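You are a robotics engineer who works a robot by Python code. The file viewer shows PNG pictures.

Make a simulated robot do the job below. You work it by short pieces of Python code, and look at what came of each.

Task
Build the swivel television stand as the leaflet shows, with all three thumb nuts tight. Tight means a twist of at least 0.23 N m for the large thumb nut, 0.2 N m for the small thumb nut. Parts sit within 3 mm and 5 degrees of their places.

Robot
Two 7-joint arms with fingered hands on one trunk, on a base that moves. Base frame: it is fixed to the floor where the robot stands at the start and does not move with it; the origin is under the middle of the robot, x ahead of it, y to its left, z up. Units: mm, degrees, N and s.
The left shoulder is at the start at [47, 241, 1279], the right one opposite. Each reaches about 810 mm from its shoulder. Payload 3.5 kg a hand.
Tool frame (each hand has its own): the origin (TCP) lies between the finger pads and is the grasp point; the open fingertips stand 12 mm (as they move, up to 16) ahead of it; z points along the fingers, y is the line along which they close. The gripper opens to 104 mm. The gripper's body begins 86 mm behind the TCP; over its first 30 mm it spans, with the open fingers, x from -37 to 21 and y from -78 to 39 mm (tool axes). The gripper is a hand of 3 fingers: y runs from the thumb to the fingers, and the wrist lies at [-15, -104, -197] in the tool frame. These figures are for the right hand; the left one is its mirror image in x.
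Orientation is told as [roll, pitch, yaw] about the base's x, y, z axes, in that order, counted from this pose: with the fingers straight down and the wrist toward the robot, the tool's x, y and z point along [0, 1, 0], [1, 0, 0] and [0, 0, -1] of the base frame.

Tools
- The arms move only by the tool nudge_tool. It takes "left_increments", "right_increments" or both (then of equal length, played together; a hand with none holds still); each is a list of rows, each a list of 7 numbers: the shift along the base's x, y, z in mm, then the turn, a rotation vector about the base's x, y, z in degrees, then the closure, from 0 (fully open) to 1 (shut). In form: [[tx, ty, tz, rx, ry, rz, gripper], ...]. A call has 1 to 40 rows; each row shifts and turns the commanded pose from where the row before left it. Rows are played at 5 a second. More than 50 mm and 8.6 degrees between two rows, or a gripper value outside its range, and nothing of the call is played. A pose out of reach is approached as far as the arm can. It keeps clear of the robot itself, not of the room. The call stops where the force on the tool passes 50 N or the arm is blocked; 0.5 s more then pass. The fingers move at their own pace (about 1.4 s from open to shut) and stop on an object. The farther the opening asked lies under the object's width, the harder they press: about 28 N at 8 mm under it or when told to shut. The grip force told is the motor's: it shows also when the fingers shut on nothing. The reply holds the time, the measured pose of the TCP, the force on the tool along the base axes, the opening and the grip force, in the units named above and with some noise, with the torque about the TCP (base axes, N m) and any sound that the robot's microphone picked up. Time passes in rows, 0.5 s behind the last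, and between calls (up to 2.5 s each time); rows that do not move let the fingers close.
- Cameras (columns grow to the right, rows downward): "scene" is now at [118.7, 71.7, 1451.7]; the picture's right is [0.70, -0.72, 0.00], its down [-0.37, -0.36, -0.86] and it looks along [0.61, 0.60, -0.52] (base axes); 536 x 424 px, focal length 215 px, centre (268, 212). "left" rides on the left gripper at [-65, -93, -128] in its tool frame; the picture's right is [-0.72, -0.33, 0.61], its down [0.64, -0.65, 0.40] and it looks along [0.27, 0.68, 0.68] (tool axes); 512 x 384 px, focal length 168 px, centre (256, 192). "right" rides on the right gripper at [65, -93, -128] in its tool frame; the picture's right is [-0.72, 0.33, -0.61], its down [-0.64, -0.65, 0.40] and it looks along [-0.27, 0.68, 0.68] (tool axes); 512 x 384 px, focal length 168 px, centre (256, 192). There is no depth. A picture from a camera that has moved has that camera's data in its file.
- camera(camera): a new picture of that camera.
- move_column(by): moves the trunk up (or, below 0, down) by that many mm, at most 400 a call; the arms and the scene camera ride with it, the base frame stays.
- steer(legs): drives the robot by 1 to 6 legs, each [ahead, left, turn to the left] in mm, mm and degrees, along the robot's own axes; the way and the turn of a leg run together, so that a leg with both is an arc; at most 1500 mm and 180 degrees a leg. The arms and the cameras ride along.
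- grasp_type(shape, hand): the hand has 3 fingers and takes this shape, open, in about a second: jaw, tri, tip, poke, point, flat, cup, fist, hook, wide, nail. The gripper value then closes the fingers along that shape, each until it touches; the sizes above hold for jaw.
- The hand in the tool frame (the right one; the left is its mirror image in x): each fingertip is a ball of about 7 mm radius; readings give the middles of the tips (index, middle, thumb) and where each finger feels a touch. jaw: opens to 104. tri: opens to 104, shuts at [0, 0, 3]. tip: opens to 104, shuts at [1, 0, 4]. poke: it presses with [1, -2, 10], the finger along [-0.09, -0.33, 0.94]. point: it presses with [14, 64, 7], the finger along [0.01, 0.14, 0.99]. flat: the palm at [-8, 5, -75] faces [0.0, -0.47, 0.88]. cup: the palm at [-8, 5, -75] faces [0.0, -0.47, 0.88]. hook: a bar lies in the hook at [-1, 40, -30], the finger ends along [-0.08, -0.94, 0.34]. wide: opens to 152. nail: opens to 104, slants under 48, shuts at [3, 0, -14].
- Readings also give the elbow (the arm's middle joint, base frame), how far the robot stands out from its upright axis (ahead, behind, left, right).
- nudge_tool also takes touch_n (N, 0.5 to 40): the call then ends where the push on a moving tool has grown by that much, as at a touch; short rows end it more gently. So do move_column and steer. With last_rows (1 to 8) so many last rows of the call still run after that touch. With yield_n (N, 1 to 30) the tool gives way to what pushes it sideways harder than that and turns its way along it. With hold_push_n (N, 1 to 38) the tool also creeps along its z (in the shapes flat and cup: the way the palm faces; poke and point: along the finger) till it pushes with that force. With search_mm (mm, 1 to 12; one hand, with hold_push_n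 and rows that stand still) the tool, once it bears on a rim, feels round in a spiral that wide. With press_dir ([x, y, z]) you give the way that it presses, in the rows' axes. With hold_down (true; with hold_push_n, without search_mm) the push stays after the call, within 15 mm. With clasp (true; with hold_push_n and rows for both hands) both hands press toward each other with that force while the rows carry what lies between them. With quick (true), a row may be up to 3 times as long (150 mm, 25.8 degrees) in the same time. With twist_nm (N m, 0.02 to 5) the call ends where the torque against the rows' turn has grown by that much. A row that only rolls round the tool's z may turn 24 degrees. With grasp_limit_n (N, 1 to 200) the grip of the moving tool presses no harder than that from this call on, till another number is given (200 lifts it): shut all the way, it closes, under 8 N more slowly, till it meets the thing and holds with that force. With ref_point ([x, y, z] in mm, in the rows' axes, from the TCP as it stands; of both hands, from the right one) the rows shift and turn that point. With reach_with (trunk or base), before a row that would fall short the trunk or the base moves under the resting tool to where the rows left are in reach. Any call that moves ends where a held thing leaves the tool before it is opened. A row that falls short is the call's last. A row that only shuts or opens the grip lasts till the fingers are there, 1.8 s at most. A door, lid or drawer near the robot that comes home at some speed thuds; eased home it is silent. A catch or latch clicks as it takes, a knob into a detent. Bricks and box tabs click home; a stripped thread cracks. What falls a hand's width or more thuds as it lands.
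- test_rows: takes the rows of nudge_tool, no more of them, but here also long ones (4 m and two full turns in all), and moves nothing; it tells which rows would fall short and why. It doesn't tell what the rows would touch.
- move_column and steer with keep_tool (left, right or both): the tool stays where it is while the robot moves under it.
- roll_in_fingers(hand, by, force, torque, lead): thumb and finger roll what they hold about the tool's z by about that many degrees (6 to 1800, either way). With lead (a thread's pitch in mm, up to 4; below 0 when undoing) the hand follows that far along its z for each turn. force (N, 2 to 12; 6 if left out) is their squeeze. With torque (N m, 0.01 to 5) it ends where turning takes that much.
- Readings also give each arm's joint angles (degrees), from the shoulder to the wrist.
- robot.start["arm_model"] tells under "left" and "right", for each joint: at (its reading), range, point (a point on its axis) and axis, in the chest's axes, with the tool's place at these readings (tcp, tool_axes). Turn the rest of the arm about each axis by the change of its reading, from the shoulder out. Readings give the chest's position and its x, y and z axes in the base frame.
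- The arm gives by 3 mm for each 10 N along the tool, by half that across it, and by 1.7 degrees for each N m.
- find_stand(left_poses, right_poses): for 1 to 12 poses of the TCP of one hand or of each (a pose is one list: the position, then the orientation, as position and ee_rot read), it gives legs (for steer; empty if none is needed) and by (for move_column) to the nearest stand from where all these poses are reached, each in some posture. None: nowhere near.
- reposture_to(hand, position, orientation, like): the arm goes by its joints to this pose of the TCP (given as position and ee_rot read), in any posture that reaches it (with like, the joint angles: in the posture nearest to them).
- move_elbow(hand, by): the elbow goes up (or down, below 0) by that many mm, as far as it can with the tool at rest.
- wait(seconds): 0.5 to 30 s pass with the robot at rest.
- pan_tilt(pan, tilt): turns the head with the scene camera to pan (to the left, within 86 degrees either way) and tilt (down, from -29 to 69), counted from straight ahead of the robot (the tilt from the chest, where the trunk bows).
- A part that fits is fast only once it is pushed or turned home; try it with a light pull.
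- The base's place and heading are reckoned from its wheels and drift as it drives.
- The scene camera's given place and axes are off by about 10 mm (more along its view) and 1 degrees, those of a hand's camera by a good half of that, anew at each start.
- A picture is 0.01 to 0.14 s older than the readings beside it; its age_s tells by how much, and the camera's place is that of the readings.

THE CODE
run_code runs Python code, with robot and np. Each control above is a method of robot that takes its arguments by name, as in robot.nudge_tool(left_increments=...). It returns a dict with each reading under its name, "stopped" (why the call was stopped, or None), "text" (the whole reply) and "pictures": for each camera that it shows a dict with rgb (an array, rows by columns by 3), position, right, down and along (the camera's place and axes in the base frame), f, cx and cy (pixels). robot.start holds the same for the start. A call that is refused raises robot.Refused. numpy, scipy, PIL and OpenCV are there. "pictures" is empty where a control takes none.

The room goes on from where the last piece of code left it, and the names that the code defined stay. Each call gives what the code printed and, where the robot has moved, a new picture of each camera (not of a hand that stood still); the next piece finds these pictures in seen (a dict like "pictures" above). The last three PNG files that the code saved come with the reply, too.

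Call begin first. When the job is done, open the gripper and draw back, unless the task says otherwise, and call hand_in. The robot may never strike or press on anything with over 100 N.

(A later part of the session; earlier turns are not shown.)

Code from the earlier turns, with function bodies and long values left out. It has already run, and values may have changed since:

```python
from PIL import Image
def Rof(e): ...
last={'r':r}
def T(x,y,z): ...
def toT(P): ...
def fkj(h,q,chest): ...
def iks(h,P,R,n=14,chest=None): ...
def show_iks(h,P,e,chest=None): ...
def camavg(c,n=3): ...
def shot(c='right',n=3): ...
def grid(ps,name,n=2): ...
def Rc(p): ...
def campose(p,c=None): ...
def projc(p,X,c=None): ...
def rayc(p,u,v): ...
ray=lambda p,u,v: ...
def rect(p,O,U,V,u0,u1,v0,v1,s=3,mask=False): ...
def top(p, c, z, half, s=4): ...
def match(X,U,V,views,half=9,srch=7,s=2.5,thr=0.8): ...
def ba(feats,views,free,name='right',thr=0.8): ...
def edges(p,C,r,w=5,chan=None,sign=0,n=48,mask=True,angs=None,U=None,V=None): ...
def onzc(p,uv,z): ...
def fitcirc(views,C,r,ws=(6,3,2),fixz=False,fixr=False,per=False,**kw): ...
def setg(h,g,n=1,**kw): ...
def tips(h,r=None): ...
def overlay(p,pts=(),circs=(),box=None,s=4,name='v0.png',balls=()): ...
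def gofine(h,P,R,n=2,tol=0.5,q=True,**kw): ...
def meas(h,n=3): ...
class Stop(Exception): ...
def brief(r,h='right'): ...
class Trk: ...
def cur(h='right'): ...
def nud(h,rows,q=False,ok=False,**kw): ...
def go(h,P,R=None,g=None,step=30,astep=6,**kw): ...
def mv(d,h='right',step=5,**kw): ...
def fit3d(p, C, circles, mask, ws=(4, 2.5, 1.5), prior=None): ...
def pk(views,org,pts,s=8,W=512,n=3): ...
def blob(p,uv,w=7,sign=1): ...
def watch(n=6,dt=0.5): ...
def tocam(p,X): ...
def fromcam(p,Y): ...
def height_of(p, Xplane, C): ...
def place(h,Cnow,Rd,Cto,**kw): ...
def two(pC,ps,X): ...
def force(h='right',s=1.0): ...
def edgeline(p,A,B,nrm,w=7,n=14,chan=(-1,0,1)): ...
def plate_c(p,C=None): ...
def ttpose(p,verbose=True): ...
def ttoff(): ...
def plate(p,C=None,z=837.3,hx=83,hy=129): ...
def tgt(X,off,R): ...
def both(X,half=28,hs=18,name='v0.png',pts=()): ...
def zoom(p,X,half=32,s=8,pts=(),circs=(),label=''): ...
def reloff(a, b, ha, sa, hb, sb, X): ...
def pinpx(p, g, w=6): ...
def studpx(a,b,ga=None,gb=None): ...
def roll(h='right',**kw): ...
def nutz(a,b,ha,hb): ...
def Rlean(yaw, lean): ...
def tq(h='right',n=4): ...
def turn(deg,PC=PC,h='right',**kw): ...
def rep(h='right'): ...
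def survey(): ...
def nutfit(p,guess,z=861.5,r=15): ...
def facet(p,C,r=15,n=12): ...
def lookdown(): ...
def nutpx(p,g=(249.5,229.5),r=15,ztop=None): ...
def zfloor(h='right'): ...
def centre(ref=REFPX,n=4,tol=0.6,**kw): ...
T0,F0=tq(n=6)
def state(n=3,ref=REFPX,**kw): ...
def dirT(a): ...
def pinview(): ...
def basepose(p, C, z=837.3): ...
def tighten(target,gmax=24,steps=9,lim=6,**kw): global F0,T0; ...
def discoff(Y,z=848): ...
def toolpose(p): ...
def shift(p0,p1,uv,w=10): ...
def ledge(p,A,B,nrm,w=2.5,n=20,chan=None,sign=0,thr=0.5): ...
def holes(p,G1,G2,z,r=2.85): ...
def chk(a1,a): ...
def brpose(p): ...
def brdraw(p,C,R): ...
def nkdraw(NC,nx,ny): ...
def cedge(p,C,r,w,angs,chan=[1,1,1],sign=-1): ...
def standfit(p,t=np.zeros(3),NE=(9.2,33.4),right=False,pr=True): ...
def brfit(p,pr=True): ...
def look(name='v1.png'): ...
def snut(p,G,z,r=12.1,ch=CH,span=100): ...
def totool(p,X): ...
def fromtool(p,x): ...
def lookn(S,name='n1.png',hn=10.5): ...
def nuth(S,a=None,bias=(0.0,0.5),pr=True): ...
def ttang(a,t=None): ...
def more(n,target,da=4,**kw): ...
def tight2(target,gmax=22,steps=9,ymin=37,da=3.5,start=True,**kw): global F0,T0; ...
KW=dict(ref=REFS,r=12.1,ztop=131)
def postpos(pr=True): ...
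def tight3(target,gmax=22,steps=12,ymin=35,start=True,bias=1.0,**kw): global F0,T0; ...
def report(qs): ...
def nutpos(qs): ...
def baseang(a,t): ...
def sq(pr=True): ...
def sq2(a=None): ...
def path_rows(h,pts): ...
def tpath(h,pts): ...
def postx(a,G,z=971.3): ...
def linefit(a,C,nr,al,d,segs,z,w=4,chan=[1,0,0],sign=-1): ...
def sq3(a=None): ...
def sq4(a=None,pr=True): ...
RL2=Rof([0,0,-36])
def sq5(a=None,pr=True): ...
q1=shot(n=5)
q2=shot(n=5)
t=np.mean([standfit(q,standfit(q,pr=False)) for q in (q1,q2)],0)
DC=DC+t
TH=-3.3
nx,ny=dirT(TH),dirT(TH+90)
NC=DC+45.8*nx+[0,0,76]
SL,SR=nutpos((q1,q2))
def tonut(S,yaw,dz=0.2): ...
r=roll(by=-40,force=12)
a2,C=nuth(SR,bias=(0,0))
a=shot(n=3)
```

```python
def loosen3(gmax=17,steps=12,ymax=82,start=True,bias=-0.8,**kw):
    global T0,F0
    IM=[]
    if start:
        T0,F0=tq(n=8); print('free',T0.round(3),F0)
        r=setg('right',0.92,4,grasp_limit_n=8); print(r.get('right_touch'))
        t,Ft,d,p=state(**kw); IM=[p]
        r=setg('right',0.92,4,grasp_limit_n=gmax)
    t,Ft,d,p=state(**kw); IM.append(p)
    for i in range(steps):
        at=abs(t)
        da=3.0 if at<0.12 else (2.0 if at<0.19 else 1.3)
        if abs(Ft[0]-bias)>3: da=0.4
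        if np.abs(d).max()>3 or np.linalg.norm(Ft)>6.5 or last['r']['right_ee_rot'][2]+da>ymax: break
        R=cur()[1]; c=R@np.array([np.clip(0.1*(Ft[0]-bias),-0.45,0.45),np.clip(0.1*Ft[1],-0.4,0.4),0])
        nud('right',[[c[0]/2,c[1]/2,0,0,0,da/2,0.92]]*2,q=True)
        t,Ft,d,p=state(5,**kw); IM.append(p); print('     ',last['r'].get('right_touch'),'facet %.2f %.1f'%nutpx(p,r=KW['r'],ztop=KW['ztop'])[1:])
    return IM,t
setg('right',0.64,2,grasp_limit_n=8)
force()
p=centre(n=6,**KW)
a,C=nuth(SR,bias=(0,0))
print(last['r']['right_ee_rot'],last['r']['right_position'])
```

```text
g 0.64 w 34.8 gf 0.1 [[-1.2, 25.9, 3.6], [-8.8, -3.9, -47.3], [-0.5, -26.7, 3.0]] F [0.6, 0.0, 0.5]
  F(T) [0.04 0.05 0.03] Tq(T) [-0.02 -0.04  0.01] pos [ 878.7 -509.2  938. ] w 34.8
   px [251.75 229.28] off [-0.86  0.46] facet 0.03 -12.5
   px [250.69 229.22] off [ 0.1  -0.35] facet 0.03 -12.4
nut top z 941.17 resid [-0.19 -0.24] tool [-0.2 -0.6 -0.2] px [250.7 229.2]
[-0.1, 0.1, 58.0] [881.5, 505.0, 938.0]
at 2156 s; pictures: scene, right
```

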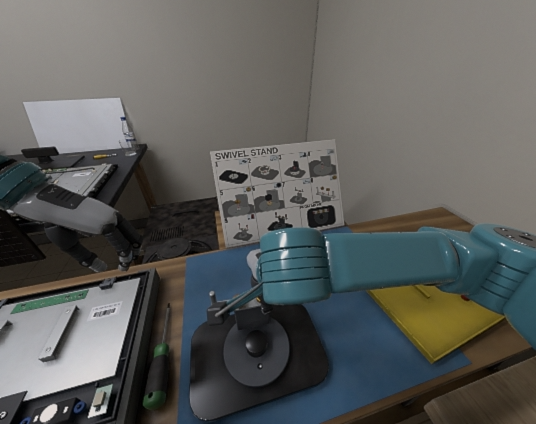

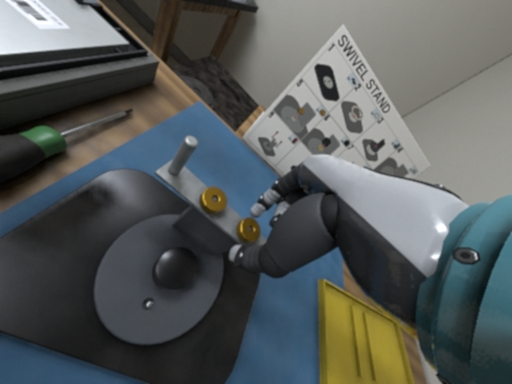

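```python
P,R=cur()
R2=Rof([0,0,61]); go('right',P,R2,astep=2,q=True)
p=centre(n=4,**KW)
IM=[];IM,t=loosen3(gmax=17,steps=12,ymax=82,**KW)
grid([zoom(p,(250,229),30,6) for p in IM[::max(1,len(IM)//6)]][:6],'loos1.png',3)
```

```text
px [250.08 228.7 ] off [ 0.89 -0.33] facet 0.04 -12.8
   px [250.57 229.25] off [ 0.2  -0.48] facet 0.02 14.5
free [0.01 0.   0.01] [ 0.04 -0.01  0.04]
g 0.92 w 18.0 gf 8.4 [[1.4, 16.0, 3.8], [-9.5, -3.6, -53.5], [-0.3, -17.1, 3.2]] F [1.1, 0.5, -0.4]
[[0.5, 11.0, 3.8], None, [0.2, -11.9, 2.6]]
yaw 61.1 z 938.4 Tz -0.004 Ftool [-0.7  0.1 -0. ] off [ 0.1 -0.2] w 17.9 gf 7.3 [0.0, 15.7, 3.7] [-0.3, -17.1, 3.2]
g 0.92 w 16.5 gf 17.4 [[0.6, 15.4, 3.9], [-8.9, -2.4, -57.5], [-0.3, -17.1, 3.2]] F [0.9, -0.3, 0.0]
yaw 60.9 z 938.3 Tz -0.048 Ftool [-0.4 -1.  -0. ] off [ 0. -0.] w 16.3 gf 16.7 [0.6, 15.4, 3.9] [-0.3, -17.1, 3.2]
yaw 63.7 z 938.2 Tz -0.111 Ftool [-2.5 -1.2  0.1] off [-0.2  0.2] w 16.3 gf 17.0 [0.3, 15.6, 3.9] [-0.3, -17.1, 3.2]
      [[1.0, 11.9, 4.0], None, [-0.6, -11.7, 3.3]] facet 0.03 12.9
yaw 66.6 z 937.9 Tz -0.119 Ftool [-0.7 -0.1  0.2] off [0.1 0.3] w 16.7 gf 17.4 [-0.5, 16.4, 4.1] [1.3, -16.9, 3.1]
      [[0.9, 12.5, 4.5], None, [0.2, -11.6, 3.3]] facet 0.05 -12.8
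yaw 69.4 z 938.0 Tz -0.204 Ftool [-1.3  2.5 -0.1] off [0.2 0.7] w 15.9 gf 17.1 [-0.5, 16.4, 4.1] [1.7, -15.4, 3.3]
      [[0.9, 12.7, 3.5], None, [-0.1, -12.2, 2.9]] facet 0.06 -7.9
yaw 70.8 z 938.0 Tz -0.222 Ftool [ 0.5 -0.2 -0.2] off [0.2 0.5] w 16.0 gf 17.0 [-0.5, 16.4, 4.1] [0.1, -17.0, 2.5]
      [[1.1, 12.4, 3.8], None, [-1.1, -12.6, 2.4]] facet 0.03 -9.5
yaw 71.9 z 938.0 Tz -0.224 Ftool [ 0.8 -0.3  0.2] off [-0.3  0.6] w 16.2 gf 17.1 [-0.5, 16.4, 4.1] [-0.9, -17.2, 3.6]
      [[0.5, 12.1, 3.3], None, [-2.9, -12.0, 2.9]] facet 0.05 -5.4
yaw 73.2 z 938.0 Tz -0.208 Ftool [ 0.4 -0.2 -0. ] off [-0.3  0.6] w 16.5 gf 17.2 [-0.5, 16.4, 4.1] [-0.9, -17.2, 3.6]
      [[0.7, 12.5, 3.3], None, [-1.7, -12.0, 3.2]] facet 0.05 -2.3
yaw 74.5 z 937.9 Tz -0.199 Ftool [-0.1 -0.1  0.1] off [-0.2  0.7] w 16.6 gf 17.0 [-0.5, 16.4, 4.1] [0.3, -16.7, 3.3]
      [[1.2, 11.9, 4.1], None, [-0.3, -11.3, 3.2]] facet 0.05 -4.4
yaw 76.0 z 937.9 Tz -0.211 Ftool [-1.1  2.1 -0.1] off [-0.2  1.1] w 16.5 gf 16.6 [-0.5, 16.4, 4.1] [-0.3, -15.6, 1.3]
      [[1.3, 12.2, 3.7], None, [-1.0, -11.8, 1.9]] facet 0.02 -1.8
yaw 77.0 z 937.9 Tz -0.227 Ftool [-0.5  0.3  0. ] off [-0.  1.] w 16.5 gf 17.4 [-0.5, 16.4, 4.1] [-0.3, -15.6, 1.3]
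      [[1.0, 12.1, 4.2], None, [-1.3, -12.6, 2.3]] facet 0.05 -1.9
yaw 78.4 z 937.9 Tz -0.259 Ftool [-2.4 -0.9 -0.5] off [-0.3  0.9] w 16.6 gf 16.6 [-0.5, 16.4, 4.1] [0.9, -17.0, 1.5]
      [[0.1, 12.4, 5.1], None, [-0.6, -12.3, 2.7]] facet 0.05 -1.7
yaw 79.9 z 938.2 Tz -0.286 Ftool [-2.1  1.8 -0. ] off [0.1 0.6] w 16.8 gf 16.7 [-0.5, 16.4, 4.1] [-0.1, -17.1, 3.1]
      [[1.1, 12.4, 3.9], None, [-0.8, -12.4, 3.2]] facet 0.03 0.5
yaw 80.8 z 938.5 Tz -0.268 Ftool [-2.6  0.4  0.3] off [-0.1 -0.1] w 16.5 gf 16.6 [-0.5, 16.4, 4.1] [-0.1, -16.9, 3.6]
      [[1.1, 11.5, 4.4], None, [-0.4, -11.9, 3.1]] facet 0.04 2.8
at 2205 s; pictures: scene, right, loos1.png
```

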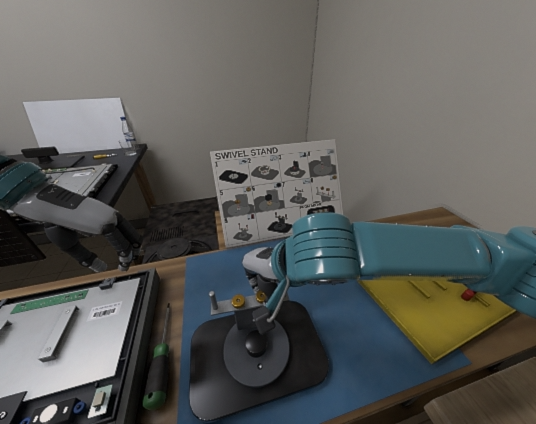

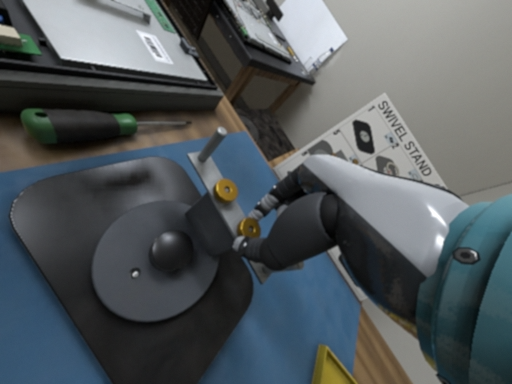

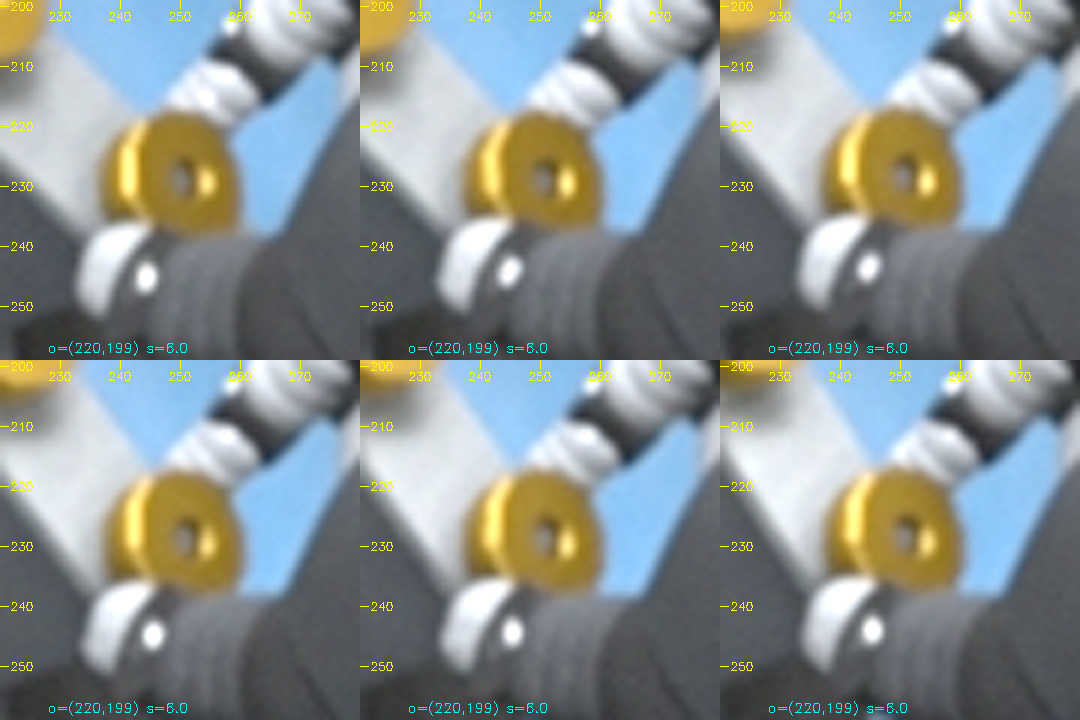

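```python
setg('right',0.62,4,grasp_limit_n=8)
force()
P,R=cur(); go('right',P,Rof([0,0,48]),astep=5,q=True)
p=centre(n=5,**KW); a,C=nuth(SR,bias=(0,0))
IM,t=loosen3(gmax=17,steps=14,ymax=76,**KW)
grid([zoom(p,(250,229),30,6) for p in IM[::max(1,len(IM)//6)]][:6],'loos2.png',3)
```

```text
g 0.62 w 39.7 gf 0.0 [[1.1, 27.0, 4.0], [-8.4, -3.8, -47.4], [0.5, -28.1, 2.5]] F [0.0, -0.2, 0.2]
  F(T) [-0.   -0.14  0.1 ] Tq(T) [-0.03  0.01 -0.01] pos [ 878.4 -511.1  939.2] w 39.7
   px [251.46 229.07] off [-0.51  0.44] facet 0.03 -2.9
nut top z 941.18 resid [-0.09 -0.08] tool [-0.8  0.  -0.4] px [251.5 229.1]
free [-0.01 -0.01 -0.  ] [ 0.03 -0.07  0.17]
g 0.92 w 20.7 gf 7.7 [[-0.3, 17.5, 4.2], [-7.4, -3.1, -56.0], [-0.6, -17.8, 2.7]] F [-1.2, -0.2, -0.1]
[[-1.1, 12.8, 3.8], None, [0.8, -11.8, 3.2]]
yaw 48.5 z 938.0 Tz 0.030 Ftool [-0.3  0.2 -0. ] off [-0.4 -0.3] w 21.0 gf 8.1 [-0.3, 17.5, 4.2] [-0.6, -17.8, 2.7]
g 0.92 w 19.2 gf 17.4 [[0.3, 15.7, 3.4], [-7.6, -2.1, -58.4], [0.4, -16.5, 2.6]] F [0.3, 0.2, -0.7]
yaw 48.8 z 938.0 Tz 0.100 Ftool [0.1 0.6 0.2] off [-0.7 -0.4] w 19.2 gf 16.8 [0.3, 15.7, 3.4] [0.4, -16.5, 2.6]
yaw 51.4 z 937.9 Tz 0.046 Ftool [-2.3 -0.4 -0.3] off [-0.8 -0.2] w 19.1 gf 17.1 [0.3, 15.7, 3.4] [-0.5, -17.6, 3.5]
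      [[-0.9, 12.0, 3.6], None, [0.8, -11.4, 2.3]] facet 0.04 -5.8
yaw 54.4 z 939.1 Tz 0.031 Ftool [-1.6 -0.2  0. ] off [ 0.3 -0.6] w 19.4 gf 16.7 [0.9, 15.9, 3.9] [0.8, -16.4, 3.2]
      [[1.1, 12.0, 4.5], None, [2.6, -12.0, 2.5]] facet 0.03 0.6
yaw 57.4 z 938.9 Tz -0.024 Ftool [-1.8  0.7 -0.1] off [ 0.2 -0.1] w 19.4 gf 16.8 [0.9, 15.9, 3.9] [1.6, -16.7, 3.3]
      [[0.7, 12.9, 4.1], None, [2.0, -12.5, 3.3]] facet 0.03 -0.7
yaw 60.3 z 939.2 Tz -0.051 Ftool [-0.9  0.   0. ] off [ 0.2 -0.6] w 19.4 gf 17.3 [0.9, 15.9, 3.9] [1.6, -16.7, 3.3]
      [[0.7, 11.6, 4.2], None, [2.6, -11.5, 3.3]] facet 0.02 -12.2
yaw 63.2 z 938.5 Tz -0.090 Ftool [-1.4  2.3  0.1] off [-0.4 -0.8] w 18.8 gf 16.4 [0.9, 15.9, 3.9] [1.6, -16.7, 3.3]
      [[-0.4, 12.2, 3.9], None, [1.7, -11.6, 3.2]] facet 0.04 -8.7
yaw 66.1 z 938.9 Tz -0.127 Ftool [ 1.3  1.1 -0.2] off [ 0.3 -0.8] w 19.2 gf 16.8 [0.6, 15.0, 3.4] [1.4, -16.2, 3.5]
      [[0.6, 9.9, 4.5], None, [1.7, -11.2, 2.3]] facet 0.03 -9.7
yaw 68.3 z 938.7 Tz -0.140 Ftool [-0.6  2.6  0.1] off [ 0.  -0.3] w 19.4 gf 17.3 [-0.1, 16.6, 3.7] [1.5, -16.2, 2.0]
      [[0.8, 11.7, 3.7], None, [1.6, -11.0, 2.5]] facet 0.06 -8.7
yaw 70.1 z 939.0 Tz -0.168 Ftool [0.2 0.2 0.1] off [ 0.3 -0.9] w 19.5 gf 16.8 [1.3, 15.9, 4.1] [0.8, -16.7, 2.8]
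      [[1.2, 11.2, 3.8], None, [1.4, -12.1, 2.6]] facet 0.04 -7.1
yaw 72.5 z 939.1 Tz -0.144 Ftool [-0.7  2.2 -0.1] off [ 0.2 -0.6] w 20.3 gf 16.7 [2.4, 15.9, 4.0] [-0.1, -17.4, 2.0]
      [[2.2, 10.7, 3.9], None, [-0.5, -11.7, 2.2]] facet 0.04 5.9
yaw 74.4 z 938.3 Tz -0.074 Ftool [-2.1  2.1 -0.2] off [ 1.1 -0.8] w 19.5 gf 17.6 [2.9, 14.8, 4.9] [1.6, -16.7, 3.2]
      [[2.5, 10.3, 4.1], None, [2.2, -11.0, 2.7]] facet 0.05 -0.8
at 2252 s; pictures: scene, right, loos2.png
```

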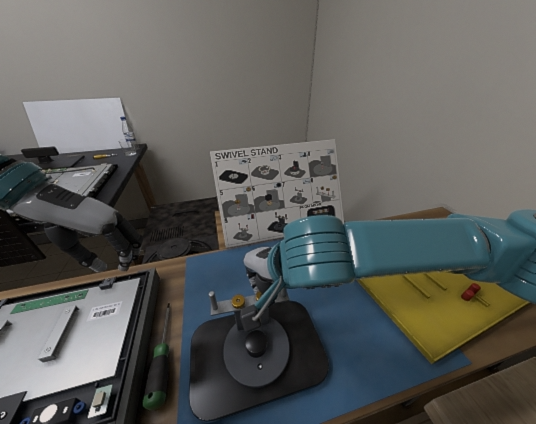

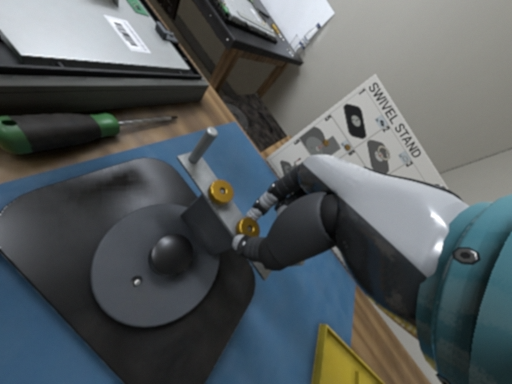

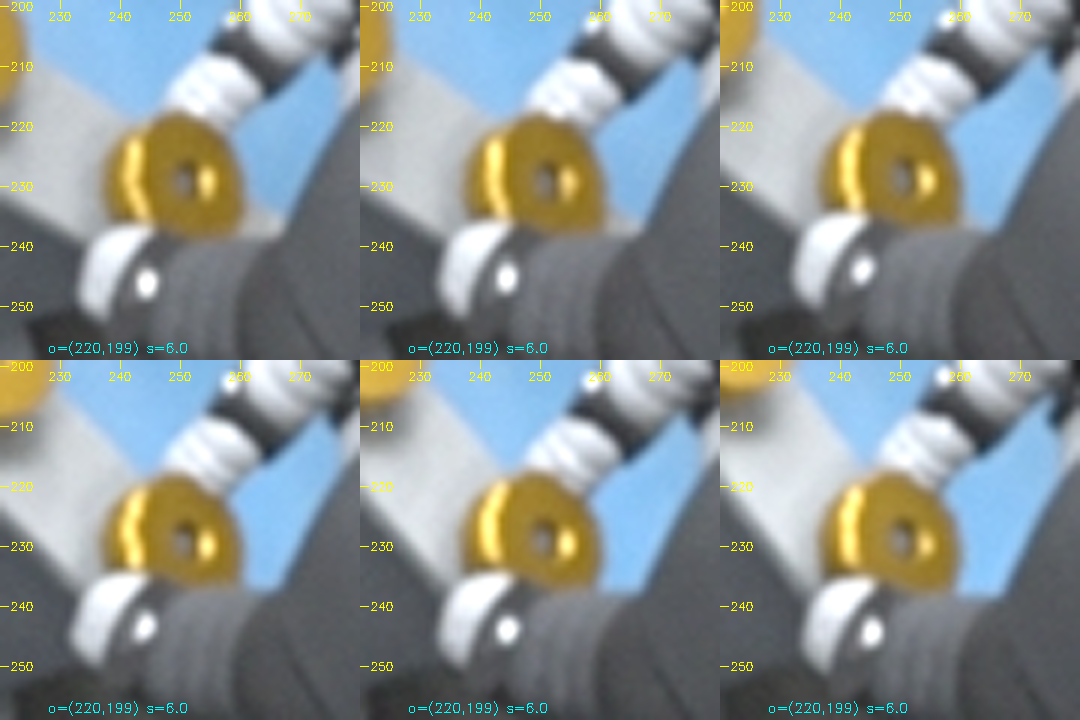

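```python
setg('right',0.62,4,grasp_limit_n=8)
force()
P,R=cur(); go('right',P,Rof([0,0,58]),astep=5,q=True)
p=centre(n=5,**KW); a,C=nuth(SR,bias=(0,0))
p0=shot(n=3)
r=roll(by=-40,force=12)
p1=shot(n=3)
grid([zoom(p0,(250,229),30,8),zoom(p1,(250,229),30,8)],'loos3.png',2)
```

```text
g 0.62 w 39.3 gf 0.1 [[0.5, 26.6, 3.8], [-9.0, -4.1, -47.4], [-0.3, -28.0, 2.7]] F [0.2, -0.3, 0.5]
  F(T) [-0.13  0.17  0.03] Tq(T) [-0.01  0.01  0.01] pos [ 878.5 -510.9  938.9] w 39.3
   px [251.3  229.49] off [-0.56 -0.13] facet 0.02 4.0
nut top z 941.29 resid [0.16 0.2 ] tool [-0.7 -0.7 -0.5] px [251.2 229.5]
t 2268.4 stop: None | T [ 877.3 -510.9  936.6] rot [0.0, 0.1, 58.2] F [0.3, -0.2, -0.8] Tq [0.02, 0.0, 0.01] w 27.4 gf 0.1
   extra {'right_mean force': [0.53, 1.4, 0.12], 'fingers rolled': -39.0, 'strokes': 4}
fingers rolled: -39.0
strokes: 4
[[-0.4, 20.6, 3.5], [-7.4, -3.1, -49.7], [0.4, -23.9, 2.9]]
at 2268 s; pictures: scene, right, loos3.png
```

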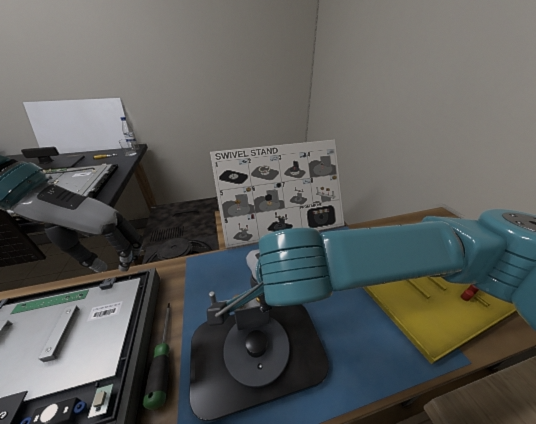

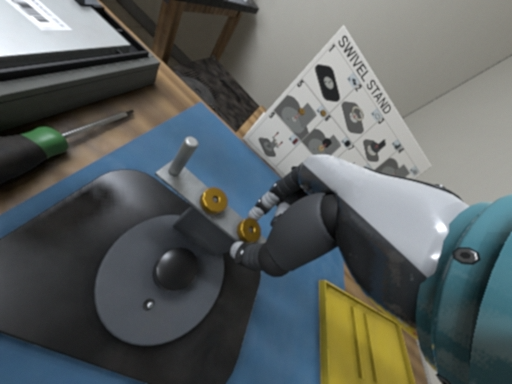

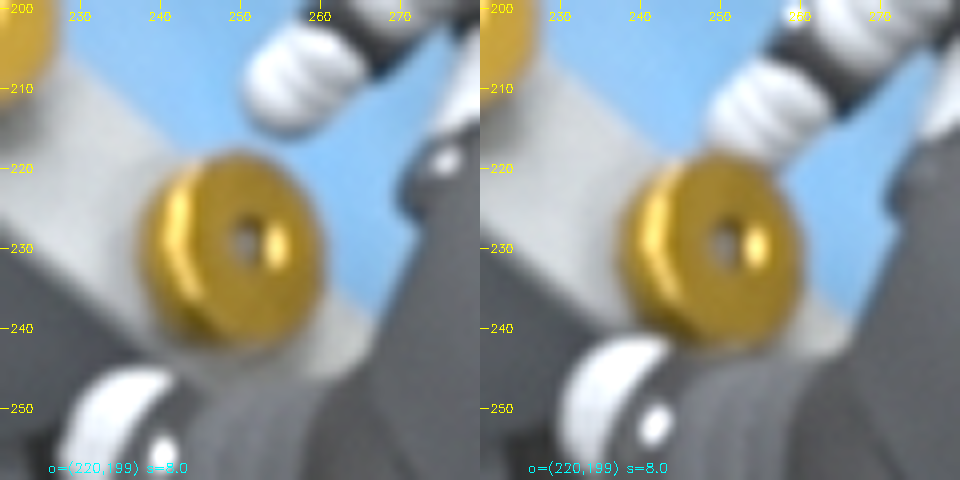

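```python
r=roll(by=-45,force=5)
p2=shot(n=3)
print(nutpx(p0,r=12.1,ztop=131)[1:],nutpx(p1,r=12.1,ztop=131)[1:],nutpx(p2,r=12.1,ztop=131)[1:])
setg('right',0.64,2,grasp_limit_n=8)
a,C=tonut(SL,58)
print(nutpx(a,r=12.1,ztop=131)[1:])
grid([zoom(p1,(250,229),30,8),zoom(p2,(250,229),30,8),zoom(a,(250,229),30,8)],'loos4.png',3)
```

```text
t 2275.3 stop: it turns too hard, or the strokes slip, at about 0.10 N m | T [ 877.2 -510.8  936.7] rot [0.0, 0.1, 58.2] F [-0.9, 0.0, 0.2] Tq [-0.02, -0.05, 0.02] w 27.3 gf 0.1
   extra {'right_mean force': [-0.24, 0.53, 0.02], 'fingers rolled': -35.0, 'strokes': 2}
fingers rolled: -35.0
strokes: 2
stopped: it turns too hard, or the strokes slip, at about 0.10 N m
[[2.0, 20.5, 3.6], [-7.4, -3.1, -49.7], [-1.9, -23.2, 3.1]]
(np.float64(0.02962677241996268), np.float64(3.3376383978057387)) (np.float64(0.022655223828043417), np.float64(6.216517809528849)) (np.float64(0.03984033932434456), np.float64(12.74921752879471))
g 0.64 w 33.1 gf 0.0 [[-0.1, 25.4, 3.5], [-8.8, -3.2, -46.7], [-0.1, -26.1, 4.0]] F [-0.4, 0.4, -0.8]
g 0.64 w 33.1 gf 0.0 [[-0.1, 25.4, 3.5], [-8.8, -3.2, -46.7], [-0.1, -26.1, 4.0]] F [-0.6, 0.1, 0.1]
[ 1.68 -2.92 14.91]
  F(T) [ 0.33 -0.32  0.03] Tq(T) [0.01 0.03 0.02] pos [ 883.  -464.9  940.1] w 33.1
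   px [250.36 229.75] off [ 0.16 -1.16] facet 0.02 10.7
   px [250.19 229.7 ] off [ 0.34 -1.25] facet 0.02 -12.1
   px [251.9  227.94] off [-0.4   1.95] facet 0.01 10.0
   px [250.67 229.64] off [-0.06 -0.8 ] facet 0.03 7.3
   px [250.81 229.39] off [-0.08 -0.42] facet 0.04 12.1
nut top z 940.34 resid [-0.39 -0.5 ] tool [-0.7 -0.   0.6] px [250.8 229.2]
(np.float64(0.01989620730983194), np.float64(12.3840839775947))
at 2291 s; pictures: scene, right, loos4.png
```

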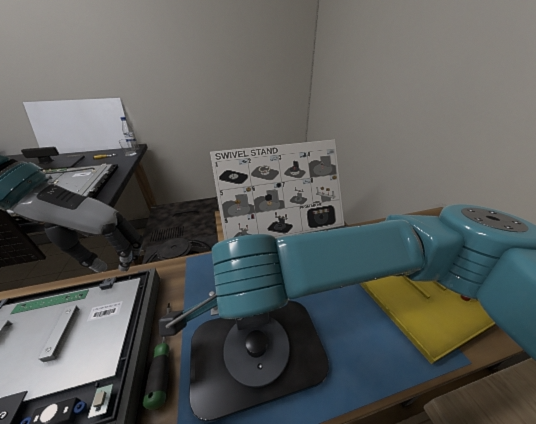

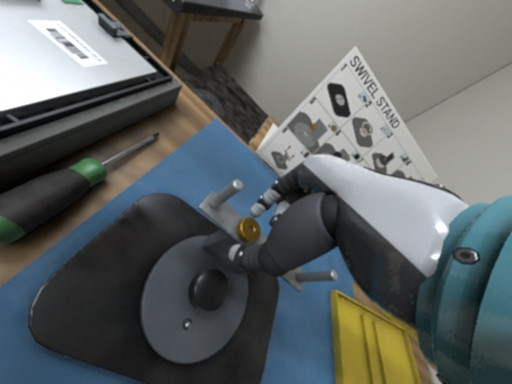

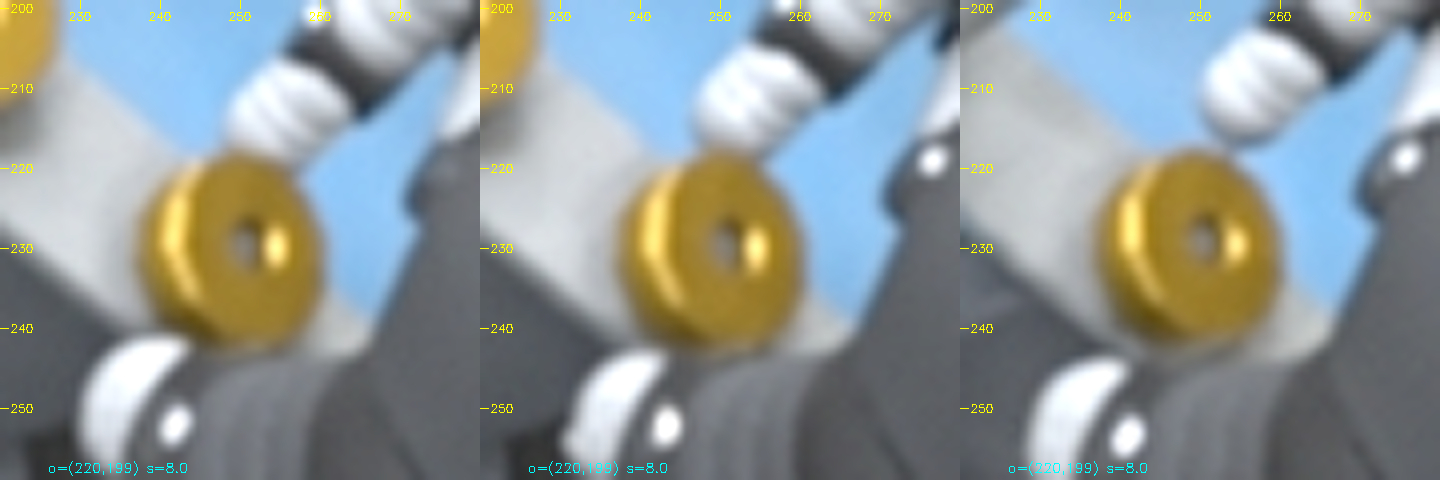

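```python
P,R=cur(); go('right',P+[0,0,-0.5],Rof([0,0,50]),astep=5,q=True)
p=centre(n=5,**KW); a,C=nuth(SL,bias=(0,0))
IM,t=loosen3(gmax=17,steps=14,ymax=77,**KW)
grid([zoom(p,(250,229),30,6) for p in IM[::max(1,len(IM)//6)]][:6],'loos5.png',3)
```

```text
px [251.14 229.  ] off [-0.19  0.24] facet 0.05 11.2
nut top z 940.38 resid [-0.36 -0.35] tool [-0.4 -0.1 -0.2] px [251.  228.9]
free [ 0.   -0.01 -0.  ] [-0.07 -0.06  0.1 ]
g 0.92 w 20.4 gf 8.4 [[0.2, 16.4, 4.0], [-9.4, -3.2, -56.9], [0.8, -16.7, 3.2]] F [-0.6, 0.4, -0.3]
[[-0.9, 12.2, 3.7], None, [1.9, -10.6, 2.7]]
yaw 49.8 z 937.7 Tz 0.032 Ftool [0.  0.3 0.1] off [-0.7  0.6] w 20.5 gf 7.9 [0.2, 16.4, 4.0] [0.8, -16.7, 3.2]
g 0.92 w 18.4 gf 16.6 [[2.4, 16.5, 4.4], [-8.5, -2.3, -58.5], [0.1, -14.8, 3.1]] F [0.3, -0.5, -0.1]
yaw 50.0 z 937.9 Tz 0.027 Ftool [-1.7 -0.5 -0.3] off [-0.1  0.7] w 18.5 gf 17.1 [2.4, 16.5, 4.4] [0.1, -14.8, 3.1]
yaw 52.9 z 939.2 Tz 0.032 Ftool [-3.5 -0.2 -0. ] off [0.1 0.6] w 18.5 gf 16.9 [1.6, 17.3, 3.6] [1.0, -15.7, 3.1]
      [[1.0, 13.5, 4.1], None, [1.7, -11.4, 3.0]] facet 0.03 4.6
yaw 55.3 z 938.9 Tz 0.015 Ftool [-3.5 -0.8 -0.1] off [0.2 0.7] w 18.5 gf 17.2 [1.1, 15.4, 4.3] [1.8, -15.5, 2.7]
      [[1.1, 13.0, 3.9], None, [3.5, -11.0, 2.6]] facet 0.04 7.6
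yaw 58.8 z 938.2 Tz -0.044 Ftool [-3.  -0.8 -0.3] off [0.3 0.6] w 18.2 gf 17.1 [1.1, 15.4, 4.3] [2.2, -15.7, 2.8]
      [[1.2, 11.8, 4.1], None, [2.6, -10.5, 3.6]] facet 0.02 11.2
yaw 61.7 z 938.1 Tz -0.079 Ftool [-0.7 -0.4 -0.1] off [0.2 0.6] w 18.9 gf 17.1 [1.1, 15.4, 4.3] [2.2, -15.7, 2.8]
      [[1.0, 12.1, 4.3], None, [2.2, -10.5, 2.7]] facet 0.04 12.2
yaw 64.6 z 937.1 Tz -0.128 Ftool [-0.   0.6 -0.2] off [-0.1  0.4] w 18.6 gf 16.8 [1.1, 15.4, 4.3] [0.9, -16.6, 2.8]
      [[1.2, 12.3, 4.2], None, [0.6, -11.3, 3.6]] facet 0.04 14.4
yaw 66.2 z 937.1 Tz -0.162 Ftool [ 0.  -0.1  0.2] off [-0.3  0.4] w 18.6 gf 16.6 [1.1, 15.4, 4.3] [0.9, -16.6, 2.8]
      [[0.5, 11.5, 4.3], None, [0.2, -10.4, 3.8]] facet 0.04 -9.0
yaw 68.5 z 937.2 Tz -0.162 Ftool [1.5 0.4 0.1] off [0.3 0.6] w 18.6 gf 17.1 [1.1, 15.4, 4.3] [0.9, -16.6, 2.8]
      [[0.3, 11.6, 4.3], None, [-0.7, -10.8, 3.0]] facet 0.05 -13.3
yaw 70.3 z 938.7 Tz -0.202 Ftool [-0.7  2.1  0. ] off [0.2 1.3] w 19.1 gf 17.0 [1.2, 17.5, 3.8] [1.5, -14.8, 3.3]
      [[1.0, 12.5, 4.0], None, [-0.4, -9.5, 2.5]] facet 0.03 14.2
yaw 71.7 z 939.1 Tz -0.180 Ftool [0.1 0.  0.1] off [0.3 0.8] w 18.9 gf 17.0 [1.2, 17.5, 3.8] [0.9, -15.3, 2.8]
      [[1.2, 13.2, 4.3], None, [0.4, -11.8, 2.5]] facet 0.04 -7.7
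yaw 73.7 z 939.2 Tz -0.244 Ftool [-0.1 -0.7  0.4] off [0.4 0.5] w 18.9 gf 17.2 [1.2, 17.5, 3.8] [1.8, -15.1, 3.5]
      [[1.1, 12.3, 3.9], None, [0.3, -10.4, 3.1]] facet 0.05 -6.5
yaw 75.1 z 938.4 Tz -0.164 Ftool [ 0.6 -1.   1.5] off [-0.   0.4] w 18.9 gf 17.2 [1.2, 17.5, 3.8] [0.6, -16.0, 3.0]
      [[0.3, 13.0, 4.3], None, [-0.4, -10.7, 2.8]] facet 0.04 -1.5
at 2337 s; pictures: scene, right, loos5.png
```

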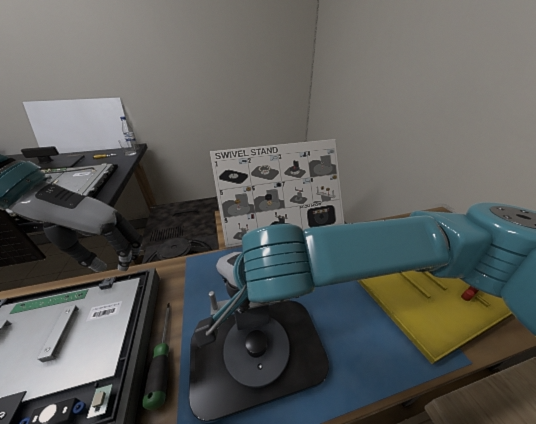

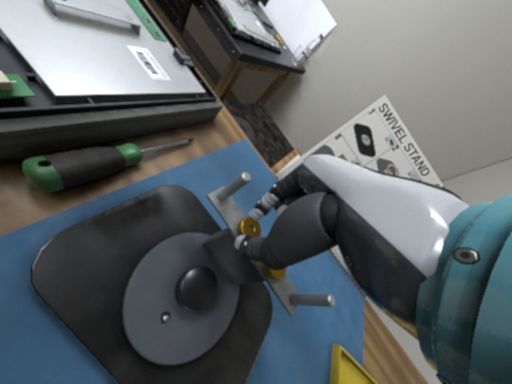

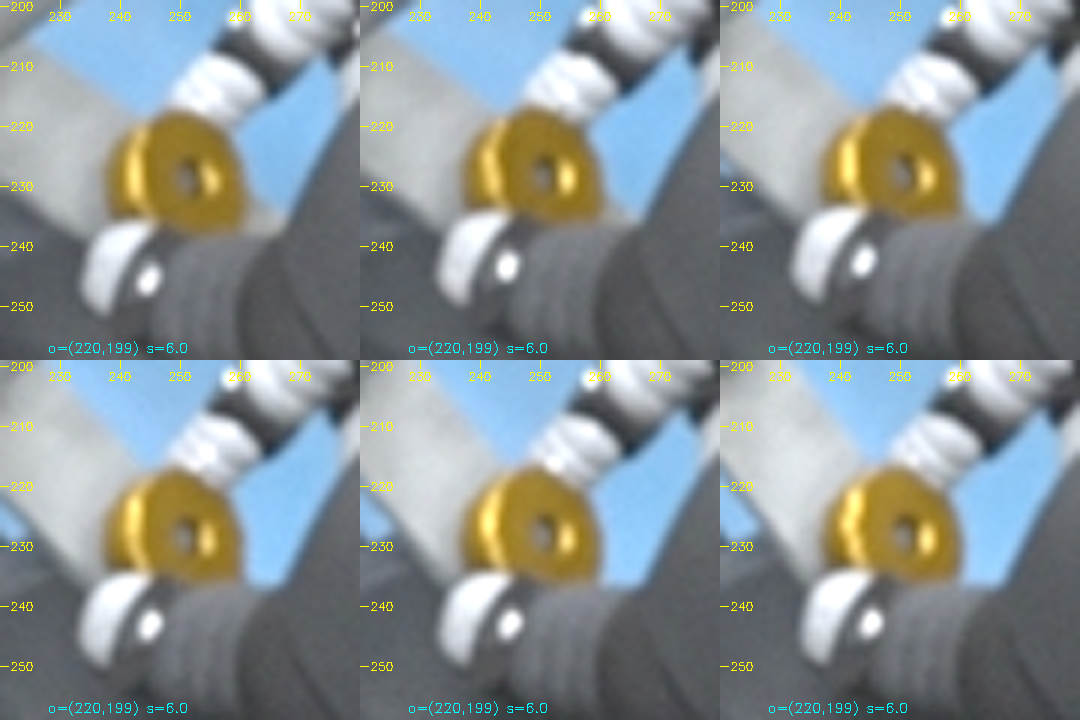

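```python
setg('right',0.62,4,grasp_limit_n=8)
force()
P,R=cur(); go('right',P,Rof([0,0,58]),astep=5,q=True)
p=centre(n=5,**KW); a,C=nuth(SL,bias=(0,0))
p0=shot(n=3)
r=roll(by=-90,force=12)
p1=shot(n=3)
grid([zoom(p0,(250,229),30,8),zoom(p1,(250,229),30,8)],'loos6.png',2)
```

```text
g 0.62 w 39.7 gf 0.0 [[-0.6, 27.9, 4.7], [-9.1, -3.5, -46.8], [-0.2, -27.3, 3.2]] F [-0.5, -0.2, -1.0]
  F(T) [-0.1   0.1  -0.11] Tq(T) [0.01 0.03 0.03] pos [ 880.4 -465.   939.7] w 39.7
   px [250.82 228.14] off [0.47 0.85] facet 0.03 -14.5
   px [251.17 229.57] off [-0.47 -0.32] facet 0.02 -8.2
nut top z 940.44 resid [-0.3  -0.38] tool [-0.6 -0.9 -0.8] px [251.2 229.5]
t 2349.1 stop: it turns too hard, or the strokes slip, at about 0.19 N m | T [ 881.3 -465.8  938.9] rot [0.0, 0.3, 58.4] F [0.3, 0.1, 0.4] Tq [0.0, 0.03, 0.03] w 25.4 gf 0.0
   extra {'right_mean force': [0.47, 0.66, 0.0], 'fingers rolled': -54.0, 'strokes': 2}
fingers rolled: -54.0
strokes: 2
stopped: it turns too hard, or the strokes slip, at about 0.19 N m
[[7.7, 18.7, 4.0], [-7.8, -4.0, -51.5], [-6.8, -19.8, 2.4]]
at 2349 s; pictures: scene, right, loos6.png
```

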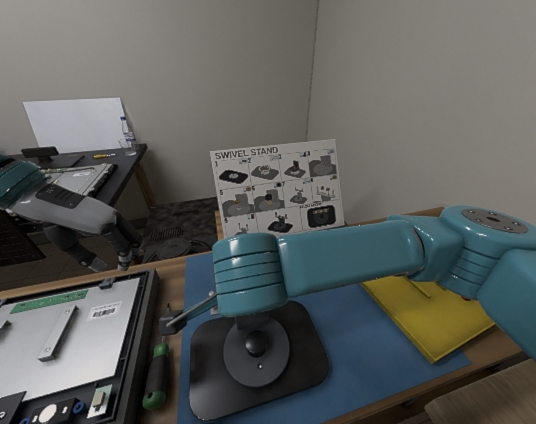

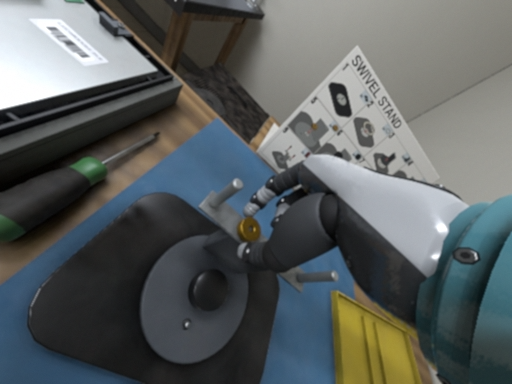

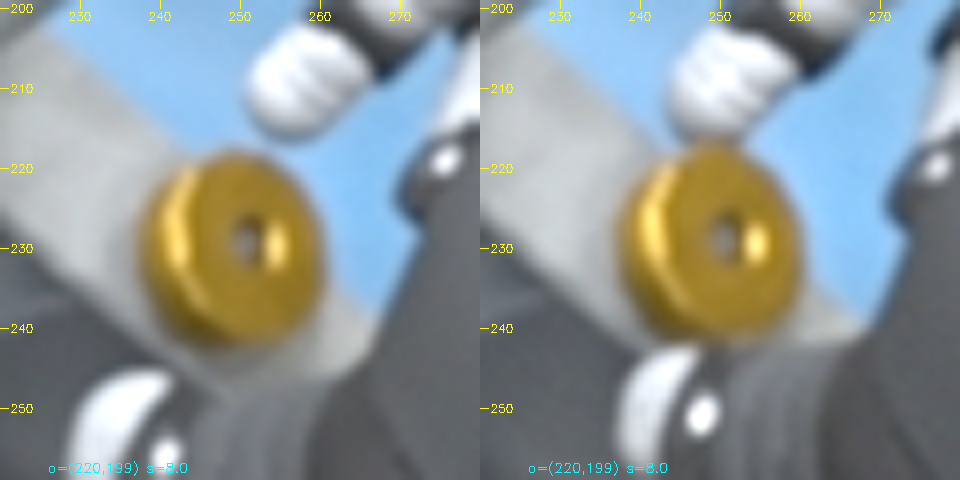

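```python
setg('right',0.62,4,grasp_limit_n=8)
force()
P,R=cur(); go('right',P,Rof([0,0,40]),astep=5,q=True)
p=centre(n=5,**KW); a,C=nuth(SL,bias=(0,0))
pA=shot(n=3)
IM,t=loosen3(gmax=17,steps=20,ymax=77,**KW)
setg('right',0.62,4,grasp_limit_n=8)
P,R=cur(); go('right',P,Rof([0,0,58]),astep=5,q=True)
p=centre(n=5,**KW); p2=shot(n=3)
grid([zoom(p0,(250,229),30,8),zoom(p1,(250,229),30,8),zoom(p2,(250,229),30,8)],'loos7.png',3)
```

```text
g 0.62 w 37.4 gf 0.1 [[-0.2, 27.6, 4.1], [-8.9, -4.1, -46.6], [-1.6, -26.5, 2.7]] F [-0.2, 0.2, -0.1]
  F(T) [-0.02 -0.13  0.13] Tq(T) [-0.02  0.02 -0.03] pos [ 881.4 -465.8  939. ] w 37.4
   px [251.07 229.74] off [-0.46 -0.56] facet 0.02 -15.0
nut top z 940.46 resid [-0.67 -0.44] tool [-0.4 -1.3 -0.8] px [251.  229.7]
free [ 0.01  0.01 -0.01] [-0.09 -0.08 -0.04]
g 0.92 w 22.2 gf 8.6 [[-0.5, 16.5, 3.6], [-9.3, -3.8, -56.4], [1.5, -18.0, 3.1]] F [0.1, -1.0, -0.5]
[[1.3, 12.1, 3.9], None, [-1.6, -13.6, 3.8]]
yaw 40.0 z 938.6 Tz -0.022 Ftool [-0.6  0.6 -0.1] off [-0.6 -0.8] w 22.2 gf 8.7 [-0.5, 16.5, 3.6] [1.5, -18.0, 3.1]
g 0.92 w 20.0 gf 17.0 [[1.2, 16.0, 4.1], [-8.2, -1.7, -58.9], [1.3, -16.9, 3.5]] F [1.3, -0.9, -0.3]
yaw 39.9 z 938.7 Tz -0.058 Ftool [-0.8  0.4 -0.2] off [-0.6 -0.8] w 19.9 gf 16.7 [1.2, 16.0, 4.1] [1.3, -16.9, 3.5]
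yaw 43.0 z 938.9 Tz 0.013 Ftool [2.7 0.6 0.1] off [-2.  -0.6] w 18.8 gf 17.0 [1.6, 15.5, 4.3] [1.3, -16.9, 3.5]
      [[-0.3, 12.2, 4.8], None, [-0.8, -11.2, 3.1]] facet 0.05 -11.8
yaw 43.5 z 939.0 Tz 0.044 Ftool [3.3 2.1 0.1] off [-1.8 -0.4] w 18.6 gf 17.2 [2.2, 16.0, 4.2] [1.3, -16.9, 3.5]
      [[0.4, 12.2, 4.8], None, [0.0, -11.8, 3.0]] facet 0.03 -8.6
yaw 43.5 z 938.9 Tz 0.022 Ftool [1.9 2.2 0.1] off [-2.1 -0.3] w 18.6 gf 16.6 [2.2, 16.0, 4.2] [1.3, -16.9, 3.5]
      [[-0.4, 11.7, 4.6], None, [0.5, -12.6, 2.9]] facet 0.03 -9.8
yaw 46.8 z 938.9 Tz 0.013 Ftool [ 2.4  2.  -0.2] off [-2.5  0.2] w 18.2 gf 16.9 [0.9, 16.1, 4.3] [2.3, -16.2, 2.7]
      [[-0.2, 12.0, 4.1], None, [-0.4, -11.1, 2.0]] facet 0.02 1.9
yaw 47.4 z 938.6 Tz 0.009 Ftool [4.  1.6 0. ] off [-3.7 -0.2] w 18.4 gf 17.2 [0.3, 14.8, 4.4] [1.3, -15.6, 1.7]
      [[-1.3, 12.3, 3.9], None, [-0.5, -12.2, 2.9]] facet 0.01 -3.3
g 0.62 w 39.9 gf 0.1 [[0.3, 27.8, 3.8], [-8.8, -4.4, -46.5], [-0.1, -28.3, 3.3]] F [0.6, 0.4, 0.5]
   px [251.24 231.02] off [-1.18 -1.73] facet 0.04 -9.9
   px [251.53 229.57] off [-0.79 -0.01] facet 0.02 -5.5
   px [250.87 228.87] off [0.1  0.15] facet 0.02 -12.6
at 2383 s; pictures: scene, right, loos7.png
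```

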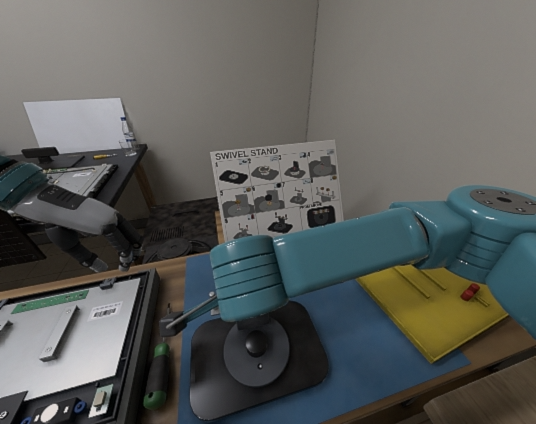

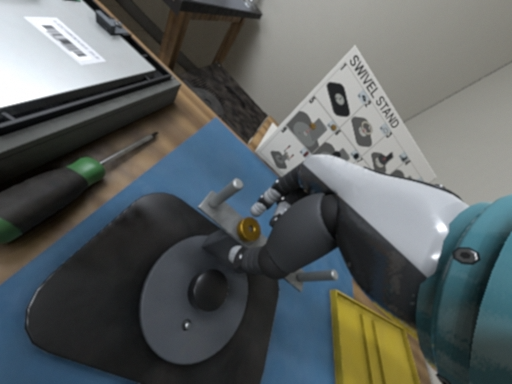

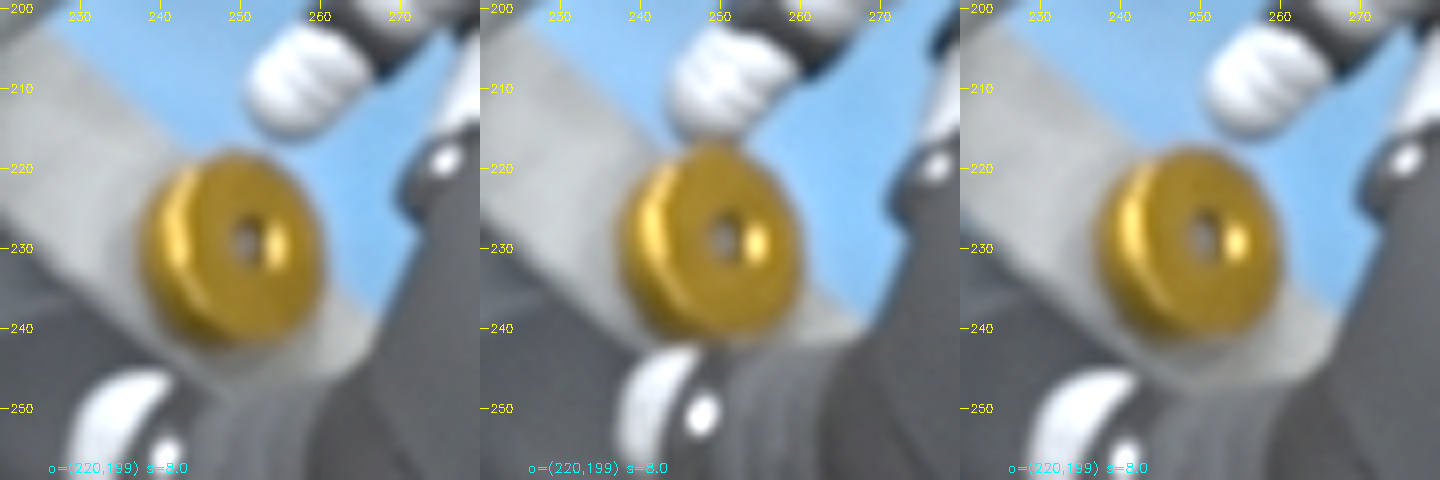

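```python
IMS=[]
for i in range(3):
    r=roll(by=-60,force=12)
    setg('right',0.62,3,grasp_limit_n=8)
    centre(n=3,**KW); IMS.append(shot(n=3))
    if not r['stopped']: break
grid([zoom(p,(250,229),30,6) for p in [p2]+IMS],'loos8.png',4)
```

```text
t 2391.0 stop: it turns too hard, or the strokes slip, at about 0.21 N m | T [ 881.2 -465.1  938.2] rot [-0.2, -0.1, 58.0] F [0.2, 0.6, -0.7] Tq [-0.02, -0.01, 0.01] w 28.1 gf 0.1
   extra {'right_mean force': [0.33, 1.05, -0.02], 'fingers rolled': -42.0, 'strokes': 2}
fingers rolled: -42.0
strokes: 2
stopped: it turns too hard, or the strokes slip, at about 0.21 N m
[[4.2, 19.4, 4.1], [-7.4, -4.2, -50.8], [-4.4, -22.1, 2.8]]
g 0.62 w 38.4 gf 0.0 [[0.3, 27.3, 4.2], [-8.5, -3.9, -46.8], [0.0, -28.3, 3.0]] F [-0.8, 0.4, 0.5]
   px [250.87 228.83] off [0.12 0.19] facet 0.02 -8.8
t 2403.6 stop: None | T [ 881.2 -465.2  938.1] rot [-0.2, -0.1, 57.9] F [-1.2, -0.2, 0.2] Tq [0.03, -0.03, 0.03] w 27.1 gf 0.1
   extra {'right_mean force': [0.67, 1.17, 0.14], 'fingers rolled': -58.0, 'strokes': 4}
fingers rolled: -58.0
strokes: 4
[[1.1, 19.9, 5.3], [-8.6, -2.9, -51.1], [1.1, -22.9, 2.0]]
g 0.62 w 39.7 gf 0.0 [[0.1, 27.1, 4.4], [-9.3, -3.5, -47.5], [0.6, -27.8, 2.9]] F [-0.1, -0.3, -0.2]
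   px [250.88 228.9 ] off [0.08 0.13] facet 0.04 -11.7
at 2405 s; pictures: scene, loos8.png
```

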